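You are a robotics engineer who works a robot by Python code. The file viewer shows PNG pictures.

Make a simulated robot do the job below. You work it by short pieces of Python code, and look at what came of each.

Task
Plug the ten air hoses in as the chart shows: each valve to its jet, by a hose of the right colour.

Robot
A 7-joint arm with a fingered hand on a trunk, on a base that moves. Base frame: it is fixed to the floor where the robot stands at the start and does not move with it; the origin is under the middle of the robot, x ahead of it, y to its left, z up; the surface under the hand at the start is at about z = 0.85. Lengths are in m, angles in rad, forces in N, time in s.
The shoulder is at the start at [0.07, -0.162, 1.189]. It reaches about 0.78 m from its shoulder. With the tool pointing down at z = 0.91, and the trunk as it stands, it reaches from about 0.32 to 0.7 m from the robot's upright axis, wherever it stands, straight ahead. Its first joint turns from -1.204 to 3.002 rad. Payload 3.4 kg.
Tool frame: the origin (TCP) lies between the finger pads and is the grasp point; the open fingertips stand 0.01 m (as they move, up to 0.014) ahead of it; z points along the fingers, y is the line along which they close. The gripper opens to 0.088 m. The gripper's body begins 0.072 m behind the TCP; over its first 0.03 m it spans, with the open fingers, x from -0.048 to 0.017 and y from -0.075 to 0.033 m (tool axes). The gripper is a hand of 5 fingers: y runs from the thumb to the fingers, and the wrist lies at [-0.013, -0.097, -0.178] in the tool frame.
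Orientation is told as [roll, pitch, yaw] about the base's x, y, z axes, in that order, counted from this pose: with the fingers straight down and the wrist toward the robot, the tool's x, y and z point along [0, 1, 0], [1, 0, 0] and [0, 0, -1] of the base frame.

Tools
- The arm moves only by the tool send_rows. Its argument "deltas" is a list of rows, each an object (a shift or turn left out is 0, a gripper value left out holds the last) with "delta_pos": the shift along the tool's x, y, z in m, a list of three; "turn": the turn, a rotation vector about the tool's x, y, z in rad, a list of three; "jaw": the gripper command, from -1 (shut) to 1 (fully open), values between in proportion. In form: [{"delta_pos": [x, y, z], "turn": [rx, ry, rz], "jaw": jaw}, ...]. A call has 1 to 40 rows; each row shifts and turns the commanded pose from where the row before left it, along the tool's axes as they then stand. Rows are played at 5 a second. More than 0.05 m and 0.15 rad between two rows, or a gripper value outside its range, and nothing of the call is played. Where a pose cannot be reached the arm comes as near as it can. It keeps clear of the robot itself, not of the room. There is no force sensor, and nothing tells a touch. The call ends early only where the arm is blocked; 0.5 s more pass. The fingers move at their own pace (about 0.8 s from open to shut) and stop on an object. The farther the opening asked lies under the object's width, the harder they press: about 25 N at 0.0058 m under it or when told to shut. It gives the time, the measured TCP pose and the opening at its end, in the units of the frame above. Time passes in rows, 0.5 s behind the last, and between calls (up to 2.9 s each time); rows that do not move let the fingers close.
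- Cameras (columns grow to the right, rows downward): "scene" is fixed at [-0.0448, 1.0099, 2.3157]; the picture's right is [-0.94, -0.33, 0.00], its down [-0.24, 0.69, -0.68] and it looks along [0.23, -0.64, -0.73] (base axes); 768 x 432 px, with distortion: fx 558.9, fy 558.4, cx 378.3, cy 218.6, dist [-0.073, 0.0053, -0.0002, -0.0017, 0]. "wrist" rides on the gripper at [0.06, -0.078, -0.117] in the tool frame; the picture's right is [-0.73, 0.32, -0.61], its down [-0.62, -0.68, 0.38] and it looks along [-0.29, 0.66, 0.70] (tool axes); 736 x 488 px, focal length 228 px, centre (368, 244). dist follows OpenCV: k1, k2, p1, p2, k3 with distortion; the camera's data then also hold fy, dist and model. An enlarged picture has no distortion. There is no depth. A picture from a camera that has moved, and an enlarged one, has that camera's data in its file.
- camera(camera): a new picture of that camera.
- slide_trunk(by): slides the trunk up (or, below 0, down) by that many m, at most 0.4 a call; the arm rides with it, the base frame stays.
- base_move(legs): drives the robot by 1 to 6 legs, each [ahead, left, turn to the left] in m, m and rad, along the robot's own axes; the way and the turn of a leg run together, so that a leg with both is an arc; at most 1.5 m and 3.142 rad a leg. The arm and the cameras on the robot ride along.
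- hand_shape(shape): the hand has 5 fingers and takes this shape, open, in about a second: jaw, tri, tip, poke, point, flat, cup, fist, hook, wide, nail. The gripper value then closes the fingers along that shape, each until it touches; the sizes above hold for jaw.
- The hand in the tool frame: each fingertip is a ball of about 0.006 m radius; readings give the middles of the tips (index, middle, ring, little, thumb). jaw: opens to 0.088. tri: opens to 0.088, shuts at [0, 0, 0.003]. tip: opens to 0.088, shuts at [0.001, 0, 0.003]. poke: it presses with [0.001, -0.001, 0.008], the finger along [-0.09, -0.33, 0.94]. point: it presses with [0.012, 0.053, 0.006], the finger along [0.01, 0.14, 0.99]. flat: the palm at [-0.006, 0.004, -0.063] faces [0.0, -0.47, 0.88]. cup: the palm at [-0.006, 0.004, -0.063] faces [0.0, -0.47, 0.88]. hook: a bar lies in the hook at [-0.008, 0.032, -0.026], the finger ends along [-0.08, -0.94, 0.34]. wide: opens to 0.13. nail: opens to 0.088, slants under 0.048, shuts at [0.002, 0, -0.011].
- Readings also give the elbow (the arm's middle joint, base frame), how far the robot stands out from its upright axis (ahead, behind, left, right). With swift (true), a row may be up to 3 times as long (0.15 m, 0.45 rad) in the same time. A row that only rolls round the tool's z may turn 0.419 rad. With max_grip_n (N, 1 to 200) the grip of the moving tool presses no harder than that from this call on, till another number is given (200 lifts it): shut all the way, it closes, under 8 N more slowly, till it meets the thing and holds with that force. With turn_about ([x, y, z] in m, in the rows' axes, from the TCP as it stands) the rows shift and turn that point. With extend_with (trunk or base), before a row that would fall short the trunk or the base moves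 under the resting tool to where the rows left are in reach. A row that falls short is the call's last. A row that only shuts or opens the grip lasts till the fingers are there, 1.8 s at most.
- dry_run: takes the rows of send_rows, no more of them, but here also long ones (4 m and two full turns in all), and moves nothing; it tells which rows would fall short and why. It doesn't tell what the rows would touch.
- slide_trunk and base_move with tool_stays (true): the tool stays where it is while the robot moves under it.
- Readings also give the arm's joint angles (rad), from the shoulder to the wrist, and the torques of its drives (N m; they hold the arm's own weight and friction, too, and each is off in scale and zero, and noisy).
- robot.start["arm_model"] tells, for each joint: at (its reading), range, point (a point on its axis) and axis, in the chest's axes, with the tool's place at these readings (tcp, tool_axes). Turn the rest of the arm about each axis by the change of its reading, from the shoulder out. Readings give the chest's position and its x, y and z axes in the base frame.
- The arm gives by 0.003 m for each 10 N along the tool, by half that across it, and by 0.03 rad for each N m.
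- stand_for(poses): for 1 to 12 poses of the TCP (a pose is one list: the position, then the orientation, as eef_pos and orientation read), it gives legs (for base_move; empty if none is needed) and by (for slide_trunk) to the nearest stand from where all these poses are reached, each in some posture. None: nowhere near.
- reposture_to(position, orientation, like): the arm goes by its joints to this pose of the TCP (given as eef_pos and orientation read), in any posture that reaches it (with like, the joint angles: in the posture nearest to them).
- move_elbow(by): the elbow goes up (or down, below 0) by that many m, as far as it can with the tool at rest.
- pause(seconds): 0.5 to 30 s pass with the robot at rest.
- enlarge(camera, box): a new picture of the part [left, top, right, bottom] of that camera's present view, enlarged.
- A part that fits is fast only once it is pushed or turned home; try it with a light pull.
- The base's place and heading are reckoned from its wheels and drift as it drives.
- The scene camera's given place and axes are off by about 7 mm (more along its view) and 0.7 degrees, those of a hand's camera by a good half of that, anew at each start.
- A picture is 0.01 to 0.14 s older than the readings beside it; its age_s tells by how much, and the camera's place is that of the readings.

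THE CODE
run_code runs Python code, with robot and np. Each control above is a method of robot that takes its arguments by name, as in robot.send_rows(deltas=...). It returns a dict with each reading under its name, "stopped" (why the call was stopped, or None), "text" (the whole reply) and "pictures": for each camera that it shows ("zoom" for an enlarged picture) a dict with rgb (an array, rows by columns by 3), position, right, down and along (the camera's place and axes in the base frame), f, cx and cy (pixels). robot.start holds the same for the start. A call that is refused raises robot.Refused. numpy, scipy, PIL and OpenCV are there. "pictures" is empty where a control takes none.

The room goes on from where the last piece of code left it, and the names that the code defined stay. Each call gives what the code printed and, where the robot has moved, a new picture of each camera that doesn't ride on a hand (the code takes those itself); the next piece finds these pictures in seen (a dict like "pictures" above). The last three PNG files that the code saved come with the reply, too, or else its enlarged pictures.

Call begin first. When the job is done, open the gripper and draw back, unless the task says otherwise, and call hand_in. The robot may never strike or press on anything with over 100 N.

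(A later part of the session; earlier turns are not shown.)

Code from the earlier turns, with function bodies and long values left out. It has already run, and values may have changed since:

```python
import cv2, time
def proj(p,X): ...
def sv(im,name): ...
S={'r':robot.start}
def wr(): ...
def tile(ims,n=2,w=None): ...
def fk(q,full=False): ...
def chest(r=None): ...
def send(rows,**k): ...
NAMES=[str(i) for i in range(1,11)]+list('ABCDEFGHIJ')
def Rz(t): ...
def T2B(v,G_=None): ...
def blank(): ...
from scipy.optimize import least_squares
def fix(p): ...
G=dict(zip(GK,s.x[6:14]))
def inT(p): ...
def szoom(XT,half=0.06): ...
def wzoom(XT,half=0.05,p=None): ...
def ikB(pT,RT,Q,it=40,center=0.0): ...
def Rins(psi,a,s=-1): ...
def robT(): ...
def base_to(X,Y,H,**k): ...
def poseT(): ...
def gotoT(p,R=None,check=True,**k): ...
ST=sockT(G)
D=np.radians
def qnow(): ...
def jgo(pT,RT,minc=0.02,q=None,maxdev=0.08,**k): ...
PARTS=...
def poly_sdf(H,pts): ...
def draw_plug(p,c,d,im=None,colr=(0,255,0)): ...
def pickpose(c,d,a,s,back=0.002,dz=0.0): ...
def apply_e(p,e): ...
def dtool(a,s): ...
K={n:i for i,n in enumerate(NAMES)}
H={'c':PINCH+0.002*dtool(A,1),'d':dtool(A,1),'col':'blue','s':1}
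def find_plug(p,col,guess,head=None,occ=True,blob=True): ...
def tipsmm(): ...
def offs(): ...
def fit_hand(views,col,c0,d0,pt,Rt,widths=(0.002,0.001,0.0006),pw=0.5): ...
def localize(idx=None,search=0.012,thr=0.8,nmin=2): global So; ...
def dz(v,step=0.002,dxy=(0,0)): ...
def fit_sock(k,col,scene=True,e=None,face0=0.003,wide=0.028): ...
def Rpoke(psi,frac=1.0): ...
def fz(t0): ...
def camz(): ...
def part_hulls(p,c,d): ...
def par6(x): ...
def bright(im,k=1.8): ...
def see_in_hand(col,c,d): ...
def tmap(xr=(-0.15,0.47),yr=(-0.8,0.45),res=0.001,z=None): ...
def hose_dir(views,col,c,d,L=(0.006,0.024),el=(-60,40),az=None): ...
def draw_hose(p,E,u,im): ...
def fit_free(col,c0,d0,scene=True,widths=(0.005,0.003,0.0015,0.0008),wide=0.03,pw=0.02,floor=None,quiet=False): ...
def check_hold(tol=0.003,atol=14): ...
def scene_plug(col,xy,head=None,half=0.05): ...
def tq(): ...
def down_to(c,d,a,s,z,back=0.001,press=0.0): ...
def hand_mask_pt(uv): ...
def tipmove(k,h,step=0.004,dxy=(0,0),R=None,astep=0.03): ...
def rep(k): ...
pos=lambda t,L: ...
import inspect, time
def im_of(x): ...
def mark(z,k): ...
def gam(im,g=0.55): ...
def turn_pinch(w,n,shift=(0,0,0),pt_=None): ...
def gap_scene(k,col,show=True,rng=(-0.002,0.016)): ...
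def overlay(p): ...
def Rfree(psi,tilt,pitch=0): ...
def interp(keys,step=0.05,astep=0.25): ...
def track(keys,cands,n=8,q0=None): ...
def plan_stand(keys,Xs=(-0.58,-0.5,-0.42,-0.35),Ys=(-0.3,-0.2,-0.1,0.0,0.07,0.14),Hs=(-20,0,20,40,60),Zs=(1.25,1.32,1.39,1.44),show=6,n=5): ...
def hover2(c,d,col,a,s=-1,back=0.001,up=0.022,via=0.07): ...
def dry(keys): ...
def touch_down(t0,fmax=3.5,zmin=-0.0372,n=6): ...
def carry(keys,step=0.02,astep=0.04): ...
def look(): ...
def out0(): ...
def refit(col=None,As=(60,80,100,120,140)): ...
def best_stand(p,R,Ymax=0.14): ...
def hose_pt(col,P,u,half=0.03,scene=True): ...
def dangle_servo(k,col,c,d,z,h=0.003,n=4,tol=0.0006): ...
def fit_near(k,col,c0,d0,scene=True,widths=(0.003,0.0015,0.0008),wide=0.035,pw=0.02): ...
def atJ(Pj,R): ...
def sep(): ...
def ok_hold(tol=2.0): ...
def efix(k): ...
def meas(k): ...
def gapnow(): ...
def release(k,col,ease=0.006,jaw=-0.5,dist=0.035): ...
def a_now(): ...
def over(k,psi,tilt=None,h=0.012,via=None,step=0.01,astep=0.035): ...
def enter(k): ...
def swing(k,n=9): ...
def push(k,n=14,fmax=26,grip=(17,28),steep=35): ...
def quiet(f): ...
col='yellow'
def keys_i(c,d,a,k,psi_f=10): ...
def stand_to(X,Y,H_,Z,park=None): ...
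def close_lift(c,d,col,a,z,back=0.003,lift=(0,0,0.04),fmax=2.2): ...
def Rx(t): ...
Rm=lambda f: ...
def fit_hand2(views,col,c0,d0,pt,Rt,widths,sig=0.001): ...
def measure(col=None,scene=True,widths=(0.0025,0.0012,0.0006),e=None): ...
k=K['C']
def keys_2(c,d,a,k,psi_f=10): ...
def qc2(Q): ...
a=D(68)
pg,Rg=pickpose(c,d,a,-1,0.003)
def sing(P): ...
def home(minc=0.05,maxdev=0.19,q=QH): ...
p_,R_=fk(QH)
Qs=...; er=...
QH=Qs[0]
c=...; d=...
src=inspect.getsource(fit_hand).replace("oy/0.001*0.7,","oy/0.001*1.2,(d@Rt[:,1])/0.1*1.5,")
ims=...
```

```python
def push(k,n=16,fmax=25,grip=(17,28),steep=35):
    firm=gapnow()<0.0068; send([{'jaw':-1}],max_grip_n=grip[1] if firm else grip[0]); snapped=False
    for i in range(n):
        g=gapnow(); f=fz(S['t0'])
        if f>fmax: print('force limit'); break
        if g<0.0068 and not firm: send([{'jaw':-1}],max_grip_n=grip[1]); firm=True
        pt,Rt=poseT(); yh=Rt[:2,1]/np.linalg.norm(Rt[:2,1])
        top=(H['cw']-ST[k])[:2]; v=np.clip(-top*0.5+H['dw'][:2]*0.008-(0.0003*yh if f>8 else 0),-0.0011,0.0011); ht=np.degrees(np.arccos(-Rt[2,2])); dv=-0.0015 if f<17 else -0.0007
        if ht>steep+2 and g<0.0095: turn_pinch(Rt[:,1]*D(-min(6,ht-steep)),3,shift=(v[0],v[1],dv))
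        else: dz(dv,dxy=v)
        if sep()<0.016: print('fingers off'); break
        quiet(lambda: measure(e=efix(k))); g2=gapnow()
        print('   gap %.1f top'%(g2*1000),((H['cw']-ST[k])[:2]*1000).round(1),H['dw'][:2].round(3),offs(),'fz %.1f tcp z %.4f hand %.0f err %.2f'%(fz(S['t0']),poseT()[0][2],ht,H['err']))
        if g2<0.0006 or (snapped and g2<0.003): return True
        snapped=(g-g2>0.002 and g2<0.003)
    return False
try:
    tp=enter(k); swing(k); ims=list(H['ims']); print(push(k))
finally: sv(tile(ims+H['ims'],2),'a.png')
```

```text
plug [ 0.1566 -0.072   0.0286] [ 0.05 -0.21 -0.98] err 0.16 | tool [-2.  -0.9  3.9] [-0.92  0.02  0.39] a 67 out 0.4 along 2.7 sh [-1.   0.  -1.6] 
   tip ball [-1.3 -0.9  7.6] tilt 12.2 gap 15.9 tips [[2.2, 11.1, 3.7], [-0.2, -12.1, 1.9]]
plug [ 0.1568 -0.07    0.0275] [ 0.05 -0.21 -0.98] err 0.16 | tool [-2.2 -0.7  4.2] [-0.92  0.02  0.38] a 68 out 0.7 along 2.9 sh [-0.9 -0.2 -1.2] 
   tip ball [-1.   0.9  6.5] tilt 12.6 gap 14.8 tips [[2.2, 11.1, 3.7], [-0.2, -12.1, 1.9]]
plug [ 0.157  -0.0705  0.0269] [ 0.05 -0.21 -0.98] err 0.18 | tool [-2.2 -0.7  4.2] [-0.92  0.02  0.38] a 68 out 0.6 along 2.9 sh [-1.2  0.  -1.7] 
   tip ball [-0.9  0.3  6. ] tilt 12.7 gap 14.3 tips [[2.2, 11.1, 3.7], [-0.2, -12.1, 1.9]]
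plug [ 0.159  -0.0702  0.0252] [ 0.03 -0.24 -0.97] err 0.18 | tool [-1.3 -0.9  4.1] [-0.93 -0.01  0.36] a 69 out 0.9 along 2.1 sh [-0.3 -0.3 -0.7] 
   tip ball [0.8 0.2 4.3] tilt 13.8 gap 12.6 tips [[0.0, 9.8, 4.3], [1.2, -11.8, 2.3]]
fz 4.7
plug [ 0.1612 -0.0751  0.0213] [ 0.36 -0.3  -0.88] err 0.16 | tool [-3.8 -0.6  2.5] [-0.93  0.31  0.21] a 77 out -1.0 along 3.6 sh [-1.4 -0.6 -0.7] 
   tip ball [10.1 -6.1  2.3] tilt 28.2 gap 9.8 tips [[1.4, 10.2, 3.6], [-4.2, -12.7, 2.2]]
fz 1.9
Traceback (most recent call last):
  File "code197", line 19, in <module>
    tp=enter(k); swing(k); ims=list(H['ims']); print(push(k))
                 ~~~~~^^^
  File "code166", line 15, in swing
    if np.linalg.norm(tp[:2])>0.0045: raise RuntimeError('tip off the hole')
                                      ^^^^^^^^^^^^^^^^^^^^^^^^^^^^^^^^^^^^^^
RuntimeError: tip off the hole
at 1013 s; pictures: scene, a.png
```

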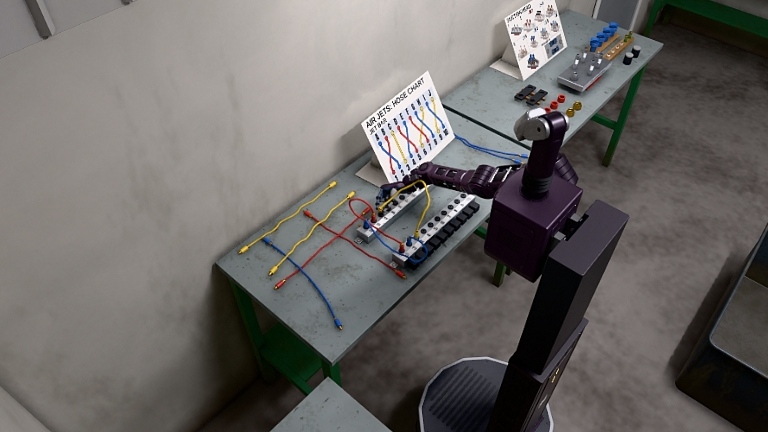

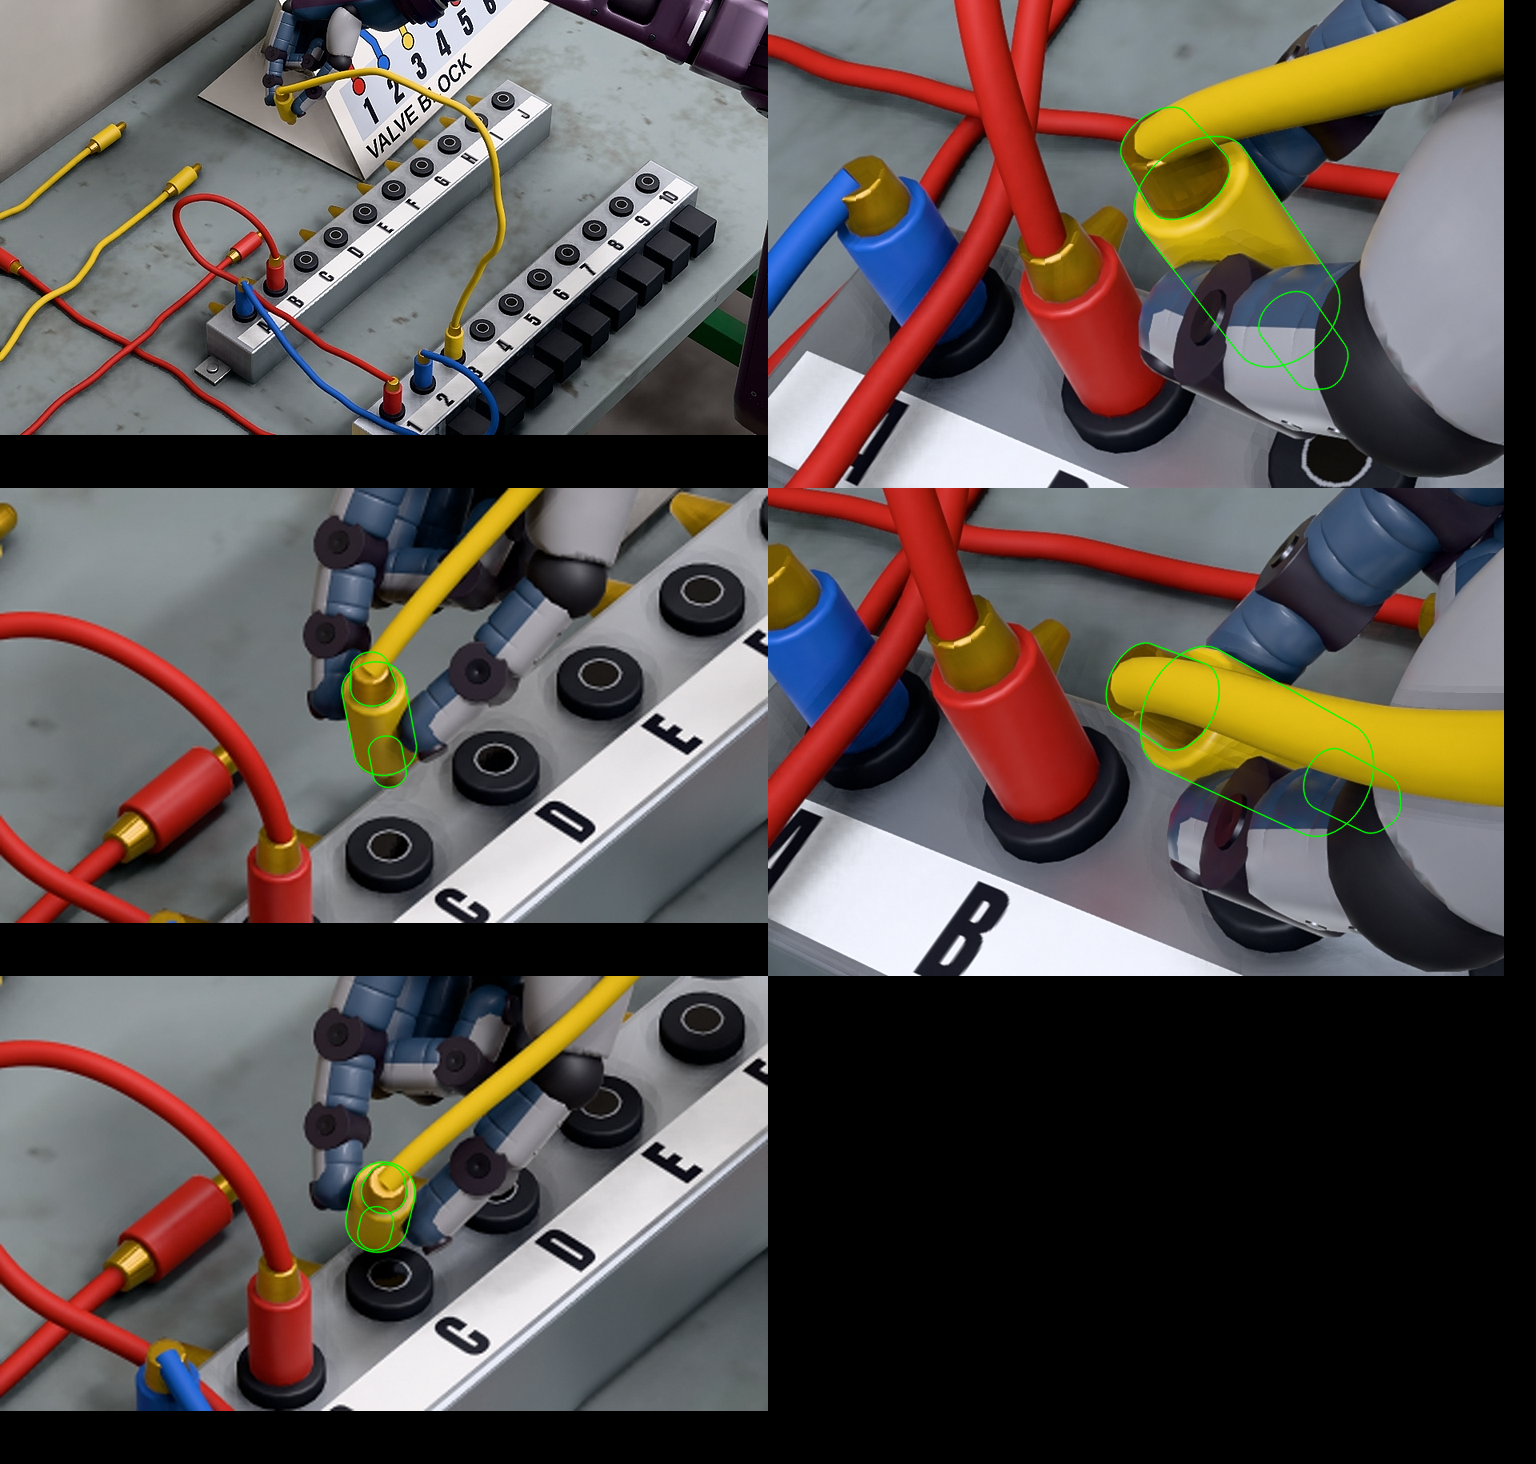

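```python
dz(0.010,step=0.003); print(tipsmm())
from scipy.ndimage import map_coordinates
def collar_fix(views,ks,Rc=0.0107,zb=-0.0048,show=None,search=0.0045):
    "shift of the wrist camera from the outlines of the sockets' collars"
    an=np.linspace(0,2*np.pi,60,endpoint=False); sh=np.zeros(3); ims=[v['rgb'].copy() for v in views]
    for it,srch in enumerate((search,0.0015)):
        A=[];b=[];pts=[]
        for vi,p in enumerate(views):
            f=p['rgb'].astype(np.float32); gr=f.mean(2); sat=(f.max(2)-f.min(2))/(f.max(2)+20); Hh,Ww=gr.shape
            for k_ in ks:
                X=np.r_[ST[k_]+np.c_[Rc*np.cos(an),Rc*np.sin(an),0*an+zb],ST[k_]+np.c_[Rc*np.cos(an),Rc*np.sin(an),0*an-0.001]]-sh
                dep=(X-p['position'])@p['along']
                if dep.min()<0.03: continue
                uv=proj(p,X); idx=cv2.convexHull(uv.astype(np.float32),returnPoints=False)[:,0]; P=uv[idx]; ctr=P.mean(0); px=p['f']/dep.mean()
                T_=np.roll(P,-1,0)-np.roll(P,1,0); N=np.c_[T_[:,1],-T_[:,0]]; N/=np.linalg.norm(N,axis=1,keepdims=True)+1e-9; N*=np.sign(((P-ctr)*N).sum(1))[:,None]
                ts=np.arange(-srch-0.0012,srch+0.0012,0.0001); w=10
                for j in range(len(P)):
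                    q_=P[j]+ts[:,None]*px*N[j]
                    if q_.min()<1 or q_[:,0].max()>Ww-2 or q_[:,1].max()>Hh-2: continue
                    g=map_coordinates(gr,[q_[:,1],q_[:,0]],order=1); s_=map_coordinates(sat,[q_[:,1],q_[:,0]],order=1); cs=np.r_[0,np.cumsum(g)]; ss=np.r_[0,np.cumsum(s_)]
                    i=np.arange(w,len(g)-w); gi=(cs[i]-cs[i-w])/w; go=(cs[i+w]-cs[i])/w; so=(ss[i+w]-ss[i])/w
                    sc=np.where((gi<55)&(go>gi+35)&(so<0.2),(go-gi)/(go+gi+20),0)
                    if sc.max()<=0.25: continue
                    t_=ts[i[sc.argmax()]]; J=np.array([(proj(p,X[idx[j]]-dd)[0]-P[j])@N[j]/px/1e-4 for dd in 1e-4*np.eye(3)])
                    A.append(J); b.append(t_+J@sh); pts.append((vi,P[j]+t_*px*N[j]))
        if len(b)<12: return None,ims,len(b)
        A=np.array(A); b=np.array(b)*1e3
        s=least_squares(lambda x:np.r_[(A@x-b)/0.3,x/1.5],sh*1e3,loss='cauchy' if it else 'soft_l1'); s=least_squares(lambda x:np.r_[(A@x-b)/0.3,x/1.5],s.x,loss='cauchy'); sh=s.x*1e-3
    inl=np.abs(A@s.x-b)<0.45
    for (vi,q_),o in zip(pts,inl): cv2.circle(ims[vi],tuple(q_.round().astype(int).tolist()),2,(0,255,0) if o else (255,0,255),-1)
    return sh,ims,int(inl.sum())
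zs_=[wzoom(ST[k-1]*0.5+ST[k]*0.5,0.04),wzoom(ST[k-2],0.03)]
sh,ims,n=collar_fix(zs_,[k-2,k-1,k,k+1]); print(sh,n)
sv(tile(ims,2),'a.png')
```

```text
[[1.4, 10.2, 3.6], [-7.4, -3.2, -48.6], [-1.4, -13.3, 2.6]]
[ 0.0013 -0.001   0.0003] 168
at 1014 s; pictures: scene, a.png
```

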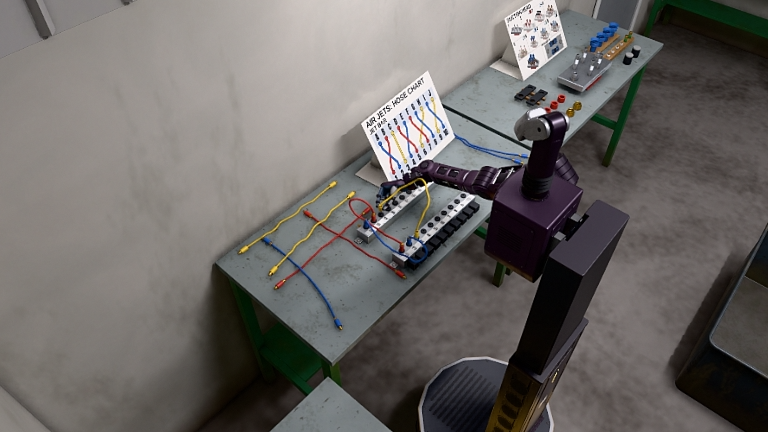

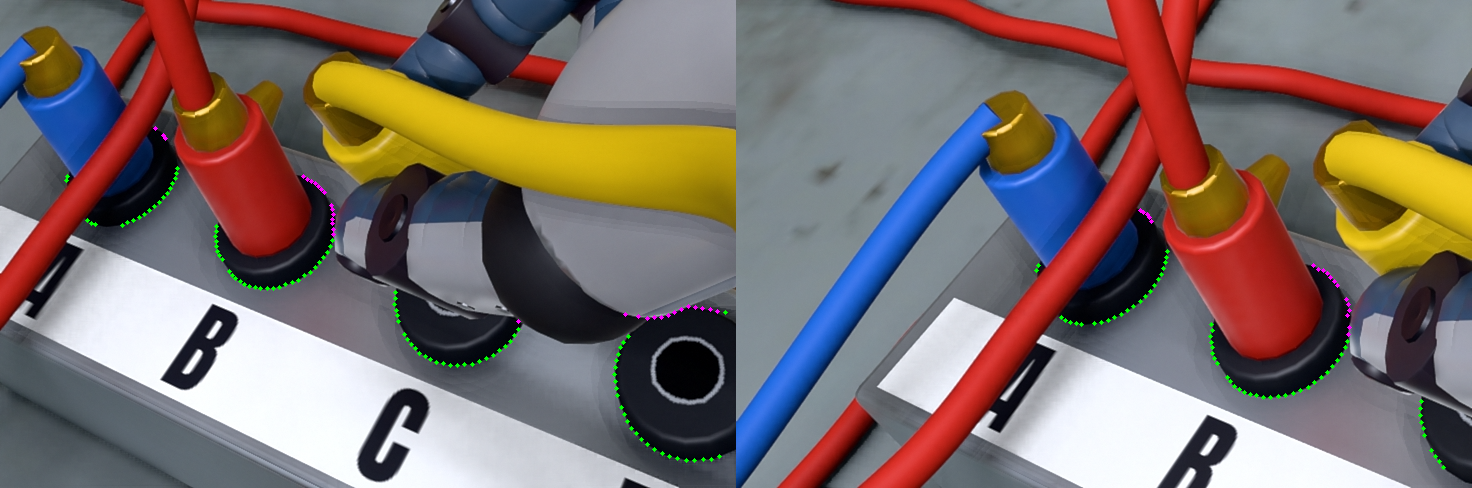

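```python
def collar_pts(p,k_,Rc,zb,zt,srch=0.0015):
    an=np.linspace(0,2*np.pi,60,endpoint=False); f=p['rgb'].astype(np.float32); gr=f.mean(2)
    X=np.r_[ST[k_]+np.c_[Rc*np.cos(an),Rc*np.sin(an),0*an+zb],ST[k_]+np.c_[Rc*np.cos(an),Rc*np.sin(an),0*an+zt]]; uv=proj(p,X); idx=cv2.convexHull(uv.astype(np.float32),returnPoints=False)[:,0]; P=uv[idx]; px=p['f']/((X-p['position'])@p['along']).mean()
    T_=np.roll(P,-1,0)-np.roll(P,1,0); N=np.c_[T_[:,1],-T_[:,0]]; N/=np.linalg.norm(N,axis=1,keepdims=True); N*=np.sign(((P-P.mean(0))*N).sum(1))[:,None]; ts=np.arange(-srch-0.0012,srch+0.0012,0.0001); out=[]
    for j in range(len(P)):
        q_=P[j]+ts[:,None]*px*N[j]; g=map_coordinates(gr,[q_[:,1],q_[:,0]],order=1); cs=np.r_[0,np.cumsum(g)]; i=np.arange(10,len(g)-10); gi=(cs[i]-cs[i-10])/10; go=(cs[i+10]-cs[i])/10; sc=(go-gi)/(go+gi+20)
        if sc.max()>0.25: out.append(P[j]+ts[i[sc.argmax()]]*px*N[j])
    return np.array(out),px
obs=[]
for nm in ('5','6','7','8','9'):
    p=szoom(ST[K[nm]],0.02); pts,px=collar_pts(p,K[nm],0.0107,-0.0048,-0.001); obs.append((p,K[nm],pts,px))
an=np.linspace(0,2*np.pi,90,endpoint=False)
def res(x):
    r=[]
    for p,k_,pts,px in obs:
        X=np.r_[ST[k_]+np.c_[x[0]*np.cos(an),x[0]*np.sin(an),0*an+x[1]]*1e-3,ST[k_]+np.c_[x[0]*np.cos(an),x[0]*np.sin(an),0*an+x[2]]*1e-3]+x[3]*1e-3*p['right']
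        r.append(poly_sdf(cv2.convexHull(proj(p,X).astype(np.float32))[:,0].astype(float),pts)/px*1e3)
    return np.concatenate(r)
s=least_squares(res,[10.7,-4.8,-1,0],diff_step=0.01,loss='soft_l1',f_scale=0.2); print(s.x,np.std(s.fun))
blank()
```

```text
[10.2263 -5.4322 -1.2363 -0.0347] 0.07022524383664984
at 1014 s; pictures: n.png
```

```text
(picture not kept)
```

```python
import inspect
blank()
```

```text
at 1014 s; pictures: n.png
```

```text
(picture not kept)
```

```python
blank()
```

```text
at 1014 s; pictures: n.png
```

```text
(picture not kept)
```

```python
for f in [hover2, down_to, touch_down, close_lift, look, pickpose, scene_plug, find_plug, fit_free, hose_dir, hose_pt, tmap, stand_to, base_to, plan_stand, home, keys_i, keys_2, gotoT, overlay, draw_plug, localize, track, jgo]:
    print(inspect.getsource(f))
blank()
```

```text
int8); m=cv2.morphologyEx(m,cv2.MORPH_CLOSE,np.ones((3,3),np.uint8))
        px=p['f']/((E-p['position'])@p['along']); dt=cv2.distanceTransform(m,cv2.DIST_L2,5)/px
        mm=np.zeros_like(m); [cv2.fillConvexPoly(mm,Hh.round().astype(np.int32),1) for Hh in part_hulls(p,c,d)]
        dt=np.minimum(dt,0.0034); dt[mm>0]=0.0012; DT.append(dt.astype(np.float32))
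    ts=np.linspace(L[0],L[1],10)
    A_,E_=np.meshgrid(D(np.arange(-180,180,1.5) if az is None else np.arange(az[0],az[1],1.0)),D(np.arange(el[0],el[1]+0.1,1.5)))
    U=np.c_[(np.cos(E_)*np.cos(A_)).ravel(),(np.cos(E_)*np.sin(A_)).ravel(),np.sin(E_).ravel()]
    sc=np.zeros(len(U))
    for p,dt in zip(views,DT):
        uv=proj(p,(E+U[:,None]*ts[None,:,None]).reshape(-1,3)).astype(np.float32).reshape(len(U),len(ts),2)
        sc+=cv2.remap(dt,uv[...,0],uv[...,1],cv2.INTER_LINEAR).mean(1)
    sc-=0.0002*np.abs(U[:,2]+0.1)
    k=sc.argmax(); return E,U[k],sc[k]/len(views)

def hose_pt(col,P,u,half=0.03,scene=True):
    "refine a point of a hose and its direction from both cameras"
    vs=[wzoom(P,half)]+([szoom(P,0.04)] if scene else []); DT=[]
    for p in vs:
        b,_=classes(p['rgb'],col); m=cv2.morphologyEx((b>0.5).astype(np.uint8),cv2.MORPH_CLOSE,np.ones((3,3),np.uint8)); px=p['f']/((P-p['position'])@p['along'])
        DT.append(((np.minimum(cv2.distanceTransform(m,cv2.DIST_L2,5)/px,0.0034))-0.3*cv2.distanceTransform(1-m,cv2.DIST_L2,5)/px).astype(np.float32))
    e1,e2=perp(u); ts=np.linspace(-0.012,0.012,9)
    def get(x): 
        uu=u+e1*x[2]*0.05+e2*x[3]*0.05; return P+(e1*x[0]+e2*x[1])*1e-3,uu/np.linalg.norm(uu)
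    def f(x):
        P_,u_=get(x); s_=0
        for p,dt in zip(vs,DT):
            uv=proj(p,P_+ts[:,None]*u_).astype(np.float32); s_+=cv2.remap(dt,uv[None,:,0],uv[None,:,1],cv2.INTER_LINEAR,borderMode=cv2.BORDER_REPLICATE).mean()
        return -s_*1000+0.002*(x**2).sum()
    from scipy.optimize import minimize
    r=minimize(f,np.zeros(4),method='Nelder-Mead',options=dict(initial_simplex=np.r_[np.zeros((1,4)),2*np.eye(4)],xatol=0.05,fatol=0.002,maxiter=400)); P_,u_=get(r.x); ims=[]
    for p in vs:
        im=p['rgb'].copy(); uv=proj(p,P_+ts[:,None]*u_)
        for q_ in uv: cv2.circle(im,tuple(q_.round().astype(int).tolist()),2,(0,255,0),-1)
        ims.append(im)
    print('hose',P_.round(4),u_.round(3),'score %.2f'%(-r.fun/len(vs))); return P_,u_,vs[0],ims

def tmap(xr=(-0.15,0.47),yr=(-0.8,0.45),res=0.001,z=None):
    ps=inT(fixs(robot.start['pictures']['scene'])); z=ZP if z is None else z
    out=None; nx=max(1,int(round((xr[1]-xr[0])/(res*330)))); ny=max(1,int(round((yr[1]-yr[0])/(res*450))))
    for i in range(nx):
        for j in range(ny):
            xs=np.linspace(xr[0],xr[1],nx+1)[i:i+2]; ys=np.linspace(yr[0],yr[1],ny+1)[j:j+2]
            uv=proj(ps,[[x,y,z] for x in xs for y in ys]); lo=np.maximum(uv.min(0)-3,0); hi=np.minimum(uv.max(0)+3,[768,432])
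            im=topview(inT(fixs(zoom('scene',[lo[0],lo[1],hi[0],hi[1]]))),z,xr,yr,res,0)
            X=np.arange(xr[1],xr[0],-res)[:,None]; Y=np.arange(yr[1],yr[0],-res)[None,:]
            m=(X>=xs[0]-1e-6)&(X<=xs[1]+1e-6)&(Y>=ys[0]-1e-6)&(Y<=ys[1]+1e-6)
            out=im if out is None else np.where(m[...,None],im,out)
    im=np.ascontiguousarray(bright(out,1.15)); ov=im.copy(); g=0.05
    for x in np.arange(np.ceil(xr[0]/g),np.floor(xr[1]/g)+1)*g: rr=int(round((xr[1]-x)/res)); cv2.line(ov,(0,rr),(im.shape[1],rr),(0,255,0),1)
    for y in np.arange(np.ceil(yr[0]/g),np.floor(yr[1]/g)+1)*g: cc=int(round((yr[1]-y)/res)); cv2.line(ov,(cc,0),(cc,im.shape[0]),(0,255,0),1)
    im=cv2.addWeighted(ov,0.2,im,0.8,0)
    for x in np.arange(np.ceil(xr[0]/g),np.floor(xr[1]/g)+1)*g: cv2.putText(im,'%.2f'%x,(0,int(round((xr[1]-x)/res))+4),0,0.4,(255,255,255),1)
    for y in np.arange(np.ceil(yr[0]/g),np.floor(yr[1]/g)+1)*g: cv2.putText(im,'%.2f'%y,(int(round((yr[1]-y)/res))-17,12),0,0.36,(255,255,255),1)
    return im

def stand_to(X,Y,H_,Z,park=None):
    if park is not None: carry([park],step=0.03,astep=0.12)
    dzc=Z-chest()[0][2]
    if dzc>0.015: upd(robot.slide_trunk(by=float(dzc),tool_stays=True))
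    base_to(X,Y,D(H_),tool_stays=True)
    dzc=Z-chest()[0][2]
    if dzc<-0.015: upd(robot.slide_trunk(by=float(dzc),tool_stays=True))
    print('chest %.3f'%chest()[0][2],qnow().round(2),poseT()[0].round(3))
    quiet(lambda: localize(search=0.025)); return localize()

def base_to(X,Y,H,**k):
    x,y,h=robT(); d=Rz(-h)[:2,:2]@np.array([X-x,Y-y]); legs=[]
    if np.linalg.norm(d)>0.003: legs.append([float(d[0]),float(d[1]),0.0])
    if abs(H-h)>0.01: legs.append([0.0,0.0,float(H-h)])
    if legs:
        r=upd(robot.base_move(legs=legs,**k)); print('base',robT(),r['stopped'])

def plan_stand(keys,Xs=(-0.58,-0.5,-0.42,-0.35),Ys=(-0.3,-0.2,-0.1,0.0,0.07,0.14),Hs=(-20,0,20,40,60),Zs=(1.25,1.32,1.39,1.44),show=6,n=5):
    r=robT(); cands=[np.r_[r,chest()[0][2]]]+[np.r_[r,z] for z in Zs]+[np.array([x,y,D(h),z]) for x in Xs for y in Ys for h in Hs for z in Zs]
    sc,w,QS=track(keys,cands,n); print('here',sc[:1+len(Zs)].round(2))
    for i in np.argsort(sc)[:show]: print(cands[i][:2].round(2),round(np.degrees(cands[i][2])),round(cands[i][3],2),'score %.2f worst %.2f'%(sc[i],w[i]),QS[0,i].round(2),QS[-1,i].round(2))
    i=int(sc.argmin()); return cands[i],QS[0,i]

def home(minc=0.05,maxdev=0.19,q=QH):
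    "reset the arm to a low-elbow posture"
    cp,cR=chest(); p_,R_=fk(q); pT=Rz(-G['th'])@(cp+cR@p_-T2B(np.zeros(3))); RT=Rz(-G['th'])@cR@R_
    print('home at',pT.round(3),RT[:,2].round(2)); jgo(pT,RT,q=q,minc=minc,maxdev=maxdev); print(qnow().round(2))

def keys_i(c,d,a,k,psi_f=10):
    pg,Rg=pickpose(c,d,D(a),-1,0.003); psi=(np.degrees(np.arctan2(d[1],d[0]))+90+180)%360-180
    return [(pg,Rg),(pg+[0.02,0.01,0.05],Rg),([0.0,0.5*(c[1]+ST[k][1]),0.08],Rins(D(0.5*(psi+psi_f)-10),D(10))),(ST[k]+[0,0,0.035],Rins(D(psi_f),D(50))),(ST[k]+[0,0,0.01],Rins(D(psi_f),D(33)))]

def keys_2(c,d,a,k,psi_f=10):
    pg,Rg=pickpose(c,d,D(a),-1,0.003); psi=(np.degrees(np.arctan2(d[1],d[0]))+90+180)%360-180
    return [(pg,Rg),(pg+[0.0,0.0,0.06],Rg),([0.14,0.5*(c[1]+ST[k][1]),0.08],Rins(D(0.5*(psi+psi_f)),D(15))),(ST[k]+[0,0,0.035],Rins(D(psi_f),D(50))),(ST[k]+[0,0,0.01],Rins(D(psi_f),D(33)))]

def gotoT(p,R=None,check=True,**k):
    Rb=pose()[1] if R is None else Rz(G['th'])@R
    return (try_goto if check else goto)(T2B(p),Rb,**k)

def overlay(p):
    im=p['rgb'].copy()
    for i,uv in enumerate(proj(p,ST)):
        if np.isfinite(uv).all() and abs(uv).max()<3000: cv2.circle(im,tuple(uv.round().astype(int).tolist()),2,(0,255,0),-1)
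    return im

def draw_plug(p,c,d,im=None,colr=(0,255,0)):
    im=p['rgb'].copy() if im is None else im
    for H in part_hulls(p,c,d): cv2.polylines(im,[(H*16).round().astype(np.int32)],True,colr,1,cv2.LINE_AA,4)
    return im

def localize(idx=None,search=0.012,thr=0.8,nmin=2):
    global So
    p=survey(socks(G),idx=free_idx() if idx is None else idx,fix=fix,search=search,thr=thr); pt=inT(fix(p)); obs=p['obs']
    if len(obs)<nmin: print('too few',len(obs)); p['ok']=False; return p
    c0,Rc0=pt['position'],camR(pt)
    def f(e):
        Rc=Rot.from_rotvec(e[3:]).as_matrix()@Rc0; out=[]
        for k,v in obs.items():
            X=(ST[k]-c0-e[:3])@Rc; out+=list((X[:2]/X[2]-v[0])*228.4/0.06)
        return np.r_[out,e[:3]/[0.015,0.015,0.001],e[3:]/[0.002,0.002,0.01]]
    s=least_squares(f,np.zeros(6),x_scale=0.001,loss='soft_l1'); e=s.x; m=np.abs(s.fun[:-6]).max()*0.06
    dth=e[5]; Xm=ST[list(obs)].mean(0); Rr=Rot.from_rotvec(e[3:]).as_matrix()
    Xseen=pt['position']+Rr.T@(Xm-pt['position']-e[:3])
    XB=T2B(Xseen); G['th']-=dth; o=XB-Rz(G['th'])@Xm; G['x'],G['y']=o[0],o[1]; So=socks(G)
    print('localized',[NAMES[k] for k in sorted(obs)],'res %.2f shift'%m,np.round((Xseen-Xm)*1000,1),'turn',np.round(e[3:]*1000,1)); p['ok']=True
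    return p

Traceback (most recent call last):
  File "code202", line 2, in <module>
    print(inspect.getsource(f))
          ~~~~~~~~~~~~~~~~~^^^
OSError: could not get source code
at 1014 s; pictures: none, as the robot has not moved
```

```python
src=inspect.getsource(collar_fix).replace('Rc=0.0107,zb=-0.0048','Rc=0.01023,zb=-0.00543').replace('0*an-0.001]','0*an-0.00124]')
import linecache
def defsrc(src,name):
    fn='<%s>'%name; linecache.cache[fn]=(len(src),None,src.splitlines(True),fn); exec(compile(src,fn,'exec'),globals())
defsrc(src,'collar_fix')
efix_old=efix
def cfix(k):
    row=10*(k//10); ks=[i for i in range(k-2,k+3) if row<=i<row+10]; p=inT(fix(wr()))
    cs=[0.5*(ST[k]+ST[i]) for i in (k-1,k+1) if row<=i<row+10]+[ST[i] for i in (k-2,) if row<=i]
    vs=[]
    for c_ in cs:
        if (c_-p['position'])@p['along']<0.04: continue
        uv=proj(p,c_)[0]
        if not(0<uv[0]<736 and 0<uv[1]<488): continue
        vs.append(wzoom(c_,0.035,p))
    if not vs: return None
    sh,ims,n=collar_fix(vs,ks); S['cims']=ims; S['cn']=n
    return None if sh is None or n<40 or np.abs(sh).max()>0.005 else np.r_[sh,0,0,0]
def efix(k):
    e=efix_old(k)
    return e if e is not None else cfix(k)
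print(NAMES[k], efix_old(k)); e=cfix(k); print(e,S['cn'])
refit(As=(50,65,80,95)); measure(e=e); rep(k)
sv(tile(H['ims']+S['cims'][:2],2,700),'a.png')
```

```text
C None
[ 0.0016 -0.0012  0.0003  0.      0.      0.    ] 310
plug [ 0.1587 -0.0758  0.0299] [ 0.15 -0.27 -0.95] err 0.16 | tool [-3.2 -1.2  4.3] [-0.95  0.1   0.31] a 72 out 0.6 along 3.8 sh [0. 0. 0.] 
(np.float64(1.9), np.float64(5.2))
plug [ 0.1609 -0.076   0.0296] [ 0.17 -0.26 -0.95] err 0.18 | tool [-3.3 -0.5  4.8] [-0.94  0.12  0.32] a 71 out 1.1 along 4.1 sh [-0.  -0.5  0.2] e
   tip ball [ 5.5 -6.1  9.1] tilt 17.8 gap 17.2 tips [[1.4, 10.2, 3.6], [-1.4, -13.3, 2.6]]
at 1014 s; pictures: a.png
```

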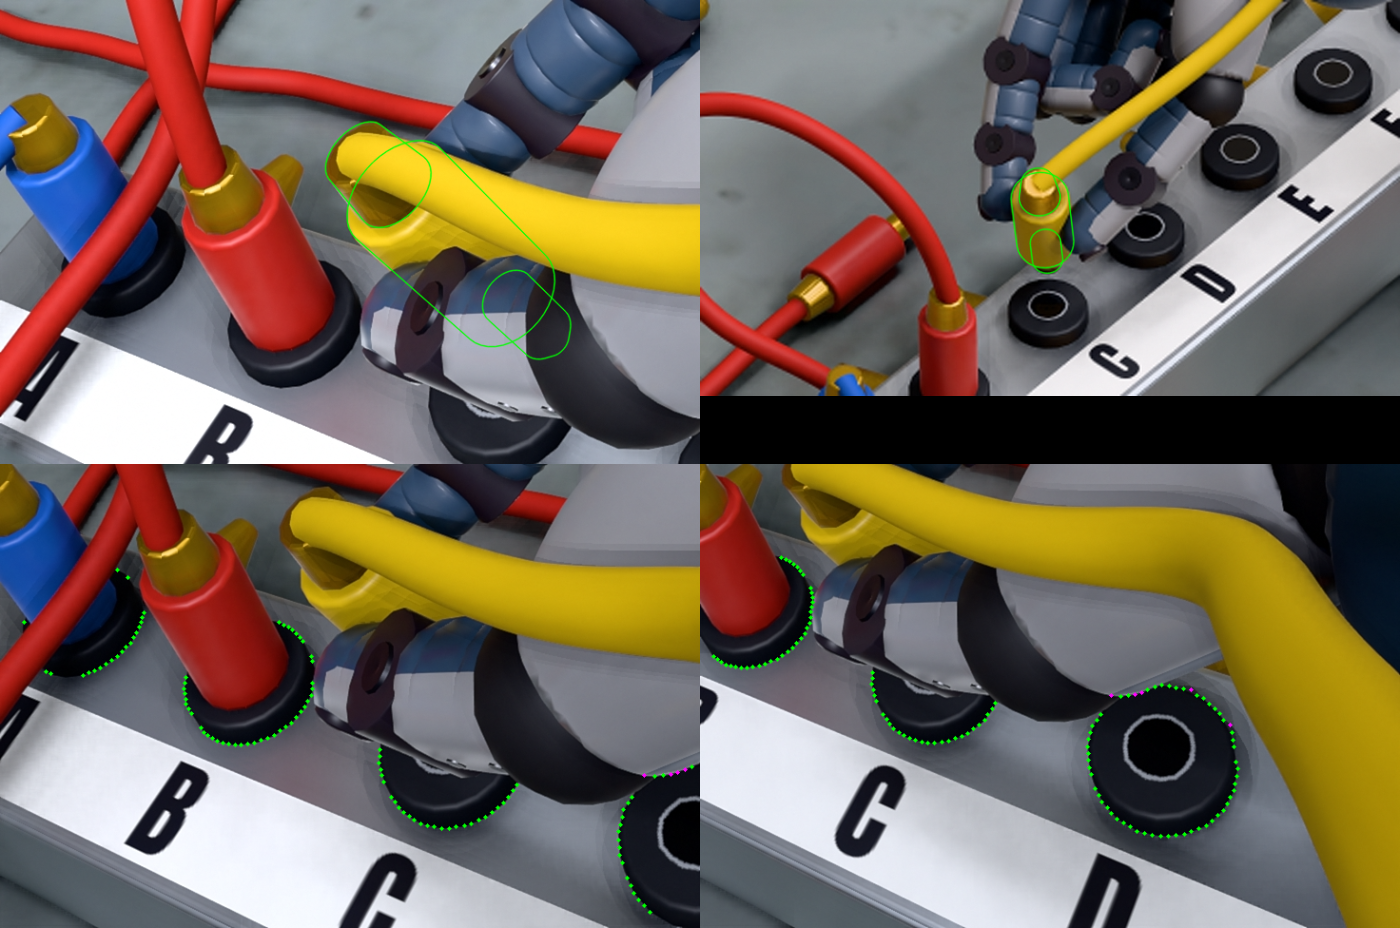

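```python
s_=szoom(H['cw'],0.028); w_=apply_e(wzoom(H['cw']+[0,0,0.005],0.022),e)
def crop(im,uv,h): 
    u,v=np.round(uv).astype(int); return im[max(0,v-h):v+h,max(0,u-h):u+h]
ims=[]
for p in (s_,w_):
    uv=proj(p,H['cw'])[0]; print(p['rgb'].shape,uv)
    ims+=[cv2.resize(crop(p['rgb'],uv,190),(640,640),interpolation=cv2.INTER_CUBIC),cv2.resize(crop(draw_plug(p,H['cw'],H['dw']),uv,190),(640,640),interpolation=cv2.INTER_CUBIC)]
sv(tile(ims,2),'a.png'); print(PARTS)
```

```text
(435, 768, 3) [383.0838 219.0823]
(488, 736, 3) [363.2531 278.297 ]
[('brass', [(0.013, 0.0039), (0.0228, 0.0039), (0.025, 0.0024)]), ('body', [(-0.013, 0.0069), (-0.0126, 0.0073), (0.0126, 0.0073), (0.013, 0.0069)]), ('brass', [(-0.021, 0.0043), (-0.013, 0.0052)])]
at 1014 s; pictures: a.png
```

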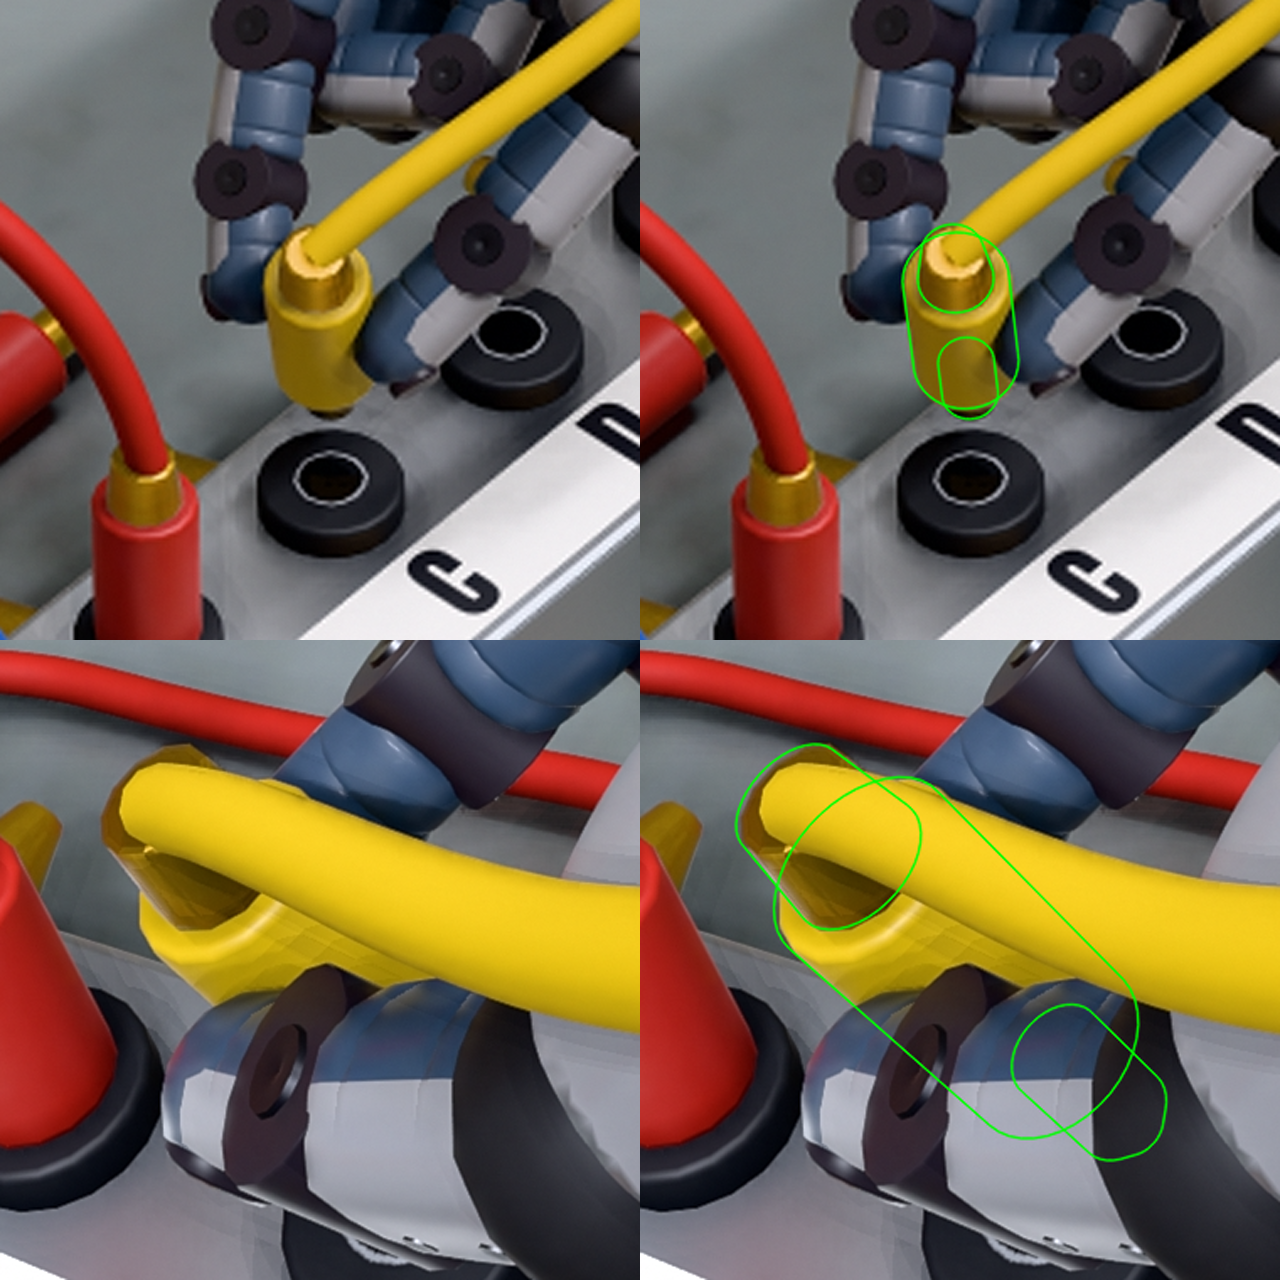

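```python
tp=enter(k)
sv(tile(H['ims'],2,700),'a.png')
```

```text
plug [ 0.1553 -0.0698  0.0291] [ 0.17 -0.26 -0.95] err 0.17 | tool [-3.5 -0.4  5.2] [-0.94  0.12  0.32] a 71 out 1.3 along 4.3 sh [-0.  -0.5  0.2] e
   tip ball [-0.1  0.1  8.6] tilt 17.8 gap 16.7 tips [[1.4, 10.2, 3.6], [-1.4, -13.3, 2.6]]
plug [ 0.1537 -0.0682  0.0239] [ 0.17 -0.23 -0.96] err 0.21 | tool [-2.6 -1.1  3.9] [-0.93  0.13  0.33] a 70 out 0.4 along 3.1 sh [-1.1 -0.4 -1.3] 
   tip ball [-1.5  2.3  3.3] tilt 16.9 gap 11.5 tips [[1.4, 10.2, 3.6], [-1.4, -13.3, 2.6]]
fz 0.7
plug [ 0.1559 -0.0696  0.022 ] [ 0.13 -0.23 -0.96] err 0.21 | tool [-2.  -0.5  5.1] [-0.93  0.09  0.35] a 69 out 1.6 along 3.0 sh [-0.  -0.5  0.1] e
   tip ball [-0.2  0.9  1.3] tilt 15.3 gap 9.5 tips [[1.4, 10.2, 3.6], [-0.4, -12.6, 2.8]]
fz 2.1
plug [ 0.1558 -0.0695  0.0218] [ 0.14 -0.23 -0.96] err 0.20 | tool [-0.7 -0.5  4.8] [-0.93  0.1   0.34] a 70 out 1.8 along 1.7 sh [-0.2 -0.4 -0. ] e
   tip ball [-0.1  0.9  1.2] tilt 15.7 gap 9.3 tips [[3.4, 9.5, 3.8], [0.9, -11.7, 2.6]]
fz 2.4
plug [ 0.156  -0.0701  0.0217] [ 0.14 -0.22 -0.97] err 0.22 | tool [ 0.1 -0.5  4.7] [-0.93  0.1   0.36] a 69 out 1.9 along 0.9 sh [-0.1 -0.4  0.1] e
   tip ball [0.  0.7 0.9] tilt 14.8 gap 9.1 tips [[3.4, 9.5, 3.8], [0.6, -12.0, 3.2]]
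fz 4.6
at 1018 s; pictures: scene, a.png
```

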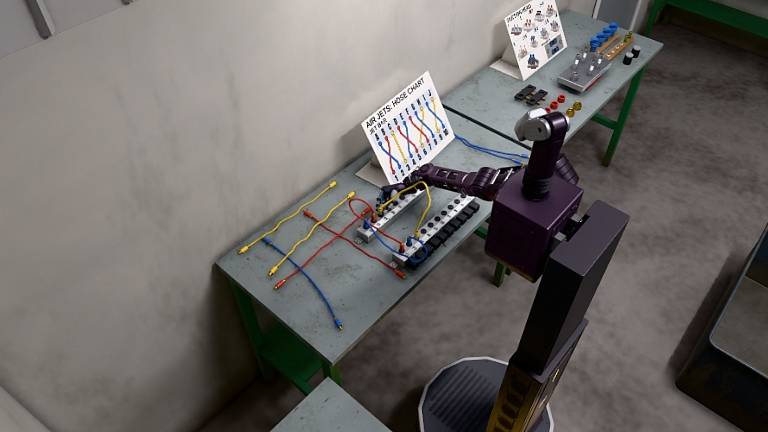

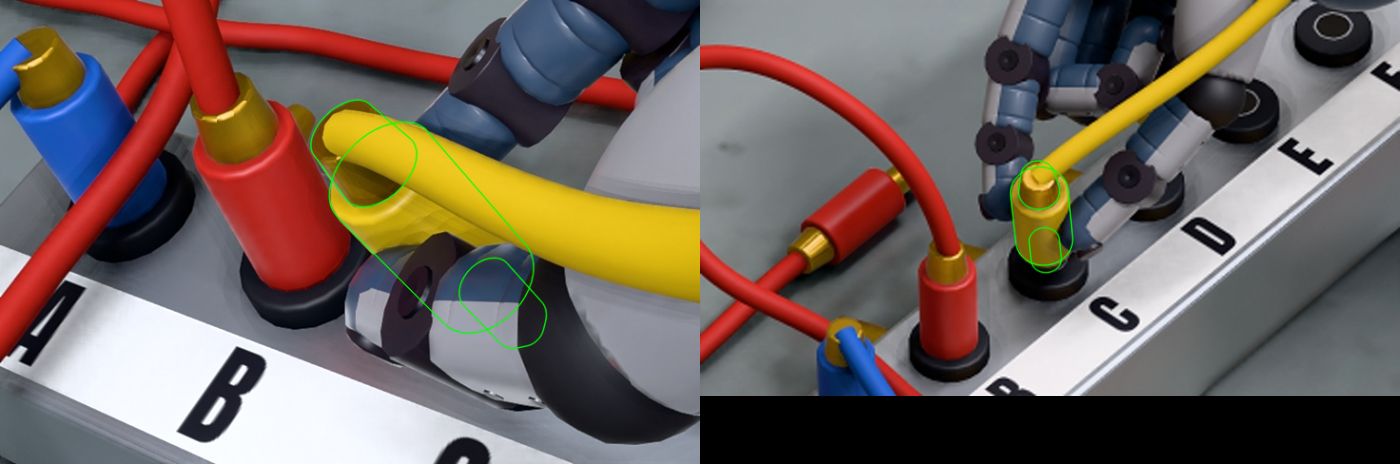

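```python
def efix(k):
    e=efix_old(k)
    if e is None: e=cfix(k)
    pt=poseT()[0]
    if e is not None: S['elast']=(e,pt,robT()); return e
    if 'elast' in S and np.linalg.norm(S['elast'][1]-pt)<0.015: return S['elast'][0]
    return None
swing(k,n=5)
sv(tile(H['ims'],2,700),'a.png')
```

```text
plug [ 0.1572 -0.0719  0.0215] [ 0.1  -0.16 -0.98] err 0.25 | tool [ 0.1 -0.4  4.8] [-0.91  0.07  0.42] a 65 out 2.0 along 1.1 sh [ 0.1 -0.4  0.1] e
   tip ball [0.3 0.1 0.4] tilt 10.8 gap 8.7 tips [[3.4, 9.5, 3.8], [0.6, -12.0, 3.2]]
fz 3.3
plug [ 0.1576 -0.074   0.0215] [ 0.08 -0.08 -0.99] err 0.27 | tool [ 0.  -0.3  5.1] [-0.87  0.07  0.49] a 60 out 2.1 along 1.5 sh [ 0.1 -0.2 -0. ] e
   tip ball [ 0.4 -0.2  0.1] tilt 6.5 gap 8.6 tips [[3.4, 9.5, 3.8], [0.6, -12.0, 3.2]]
fz 1.6
plug [ 0.1598 -0.0752  0.0209] [ 0.01 -0.05 -1.  ] err 0.30 | tool [ 0.6 -0.4  4.8] [-0.85  0.    0.53] a 58 out 2.1 along 0.9 sh [ 0.  -0.3  0.1] e
   tip ball [ 1.1 -0.7 -0.6] tilt 2.9 gap 7.9 tips [[3.4, 9.5, 3.8], [1.9, -12.3, 2.9]]
fz 2.3
at 1019 s; pictures: scene, a.png
```

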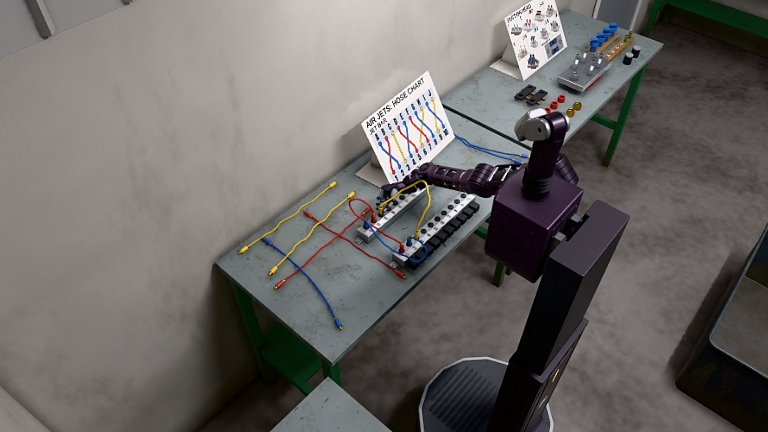

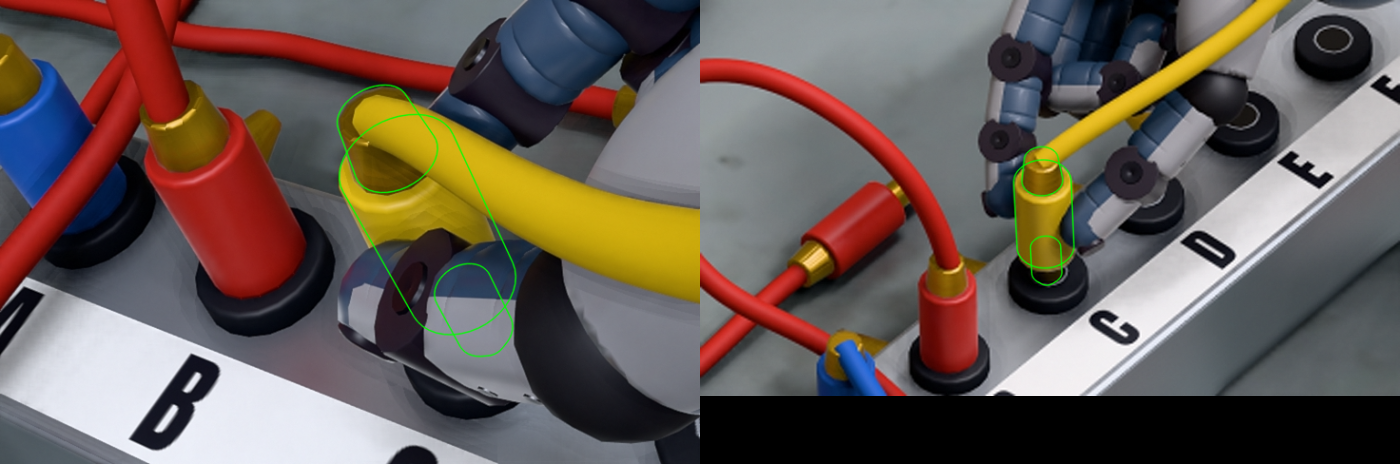

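```python
ok=push(k); print(ok)
sv(tile(H['ims'],2,700),'a.png')
```

```text
gap 6.3 top [ 2.1 -0.7] [-0.018 -0.027] out 1.3 along 2.2 fz 6.3 tcp z 0.0225 hand 55 err 0.28
   gap 5.8 top [1.9 0.6] [-0.006 -0.075] out 1.1 along 1.7 fz 8.8 tcp z 0.0215 hand 49 err 0.31
   gap 5.5 top [1.3 1.1] [-0.022 -0.052] out 1.9 along 1.5 fz 9.9 tcp z 0.0212 hand 43 err 0.27
   gap 5.4 top [0.5 0.6] [-0.    -0.027] out 1.8 along 1.0 fz 12.6 tcp z 0.0205 hand 37 err 0.26
   gap 5.0 top [ 0.5 -0.3] [-0.004  0.013] out 1.9 along 0.8 fz 14.9 tcp z 0.0195 hand 35 err 0.26
   gap 4.8 top [ 0.6 -0.2] [-0.002  0.006] out 2.0 along 0.4 fz 17.0 tcp z 0.0203 hand 35 err 0.27
   gap 4.1 top [ 0.8 -0.3] [-0.008  0.003] out 2.1 along 0.4 fz 17.7 tcp z 0.0184 hand 35 err 0.25
   gap 4.4 top [ 0.5 -0.1] [0.009 0.005] out 2.0 along -0.0 fz 19.0 tcp z 0.0181 hand 35 err 0.27
   gap 4.2 top [ 0.4 -0.1] [0.013 0.008] out 2.0 along -0.2 fz 19.7 tcp z 0.0184 hand 35 err 0.27
   gap 4.3 top [ 0.6 -0.3] [0.025 0.005] out 2.0 along -0.2 fz 19.3 tcp z 0.0184 hand 35 err 0.30
   gap 1.5 top [ 0.8 -0.5] [0.03  0.005] out 1.8 along -0.4 fz 15.5 tcp z 0.0142 hand 35 err 0.29
   gap 1.4 top [ 1.  -0.5] [ 0.053 -0.011] out 1.6 along -1.1 fz 18.8 tcp z 0.0137 hand 35 err 0.29
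True
at 1030 s; pictures: scene, a.png
```

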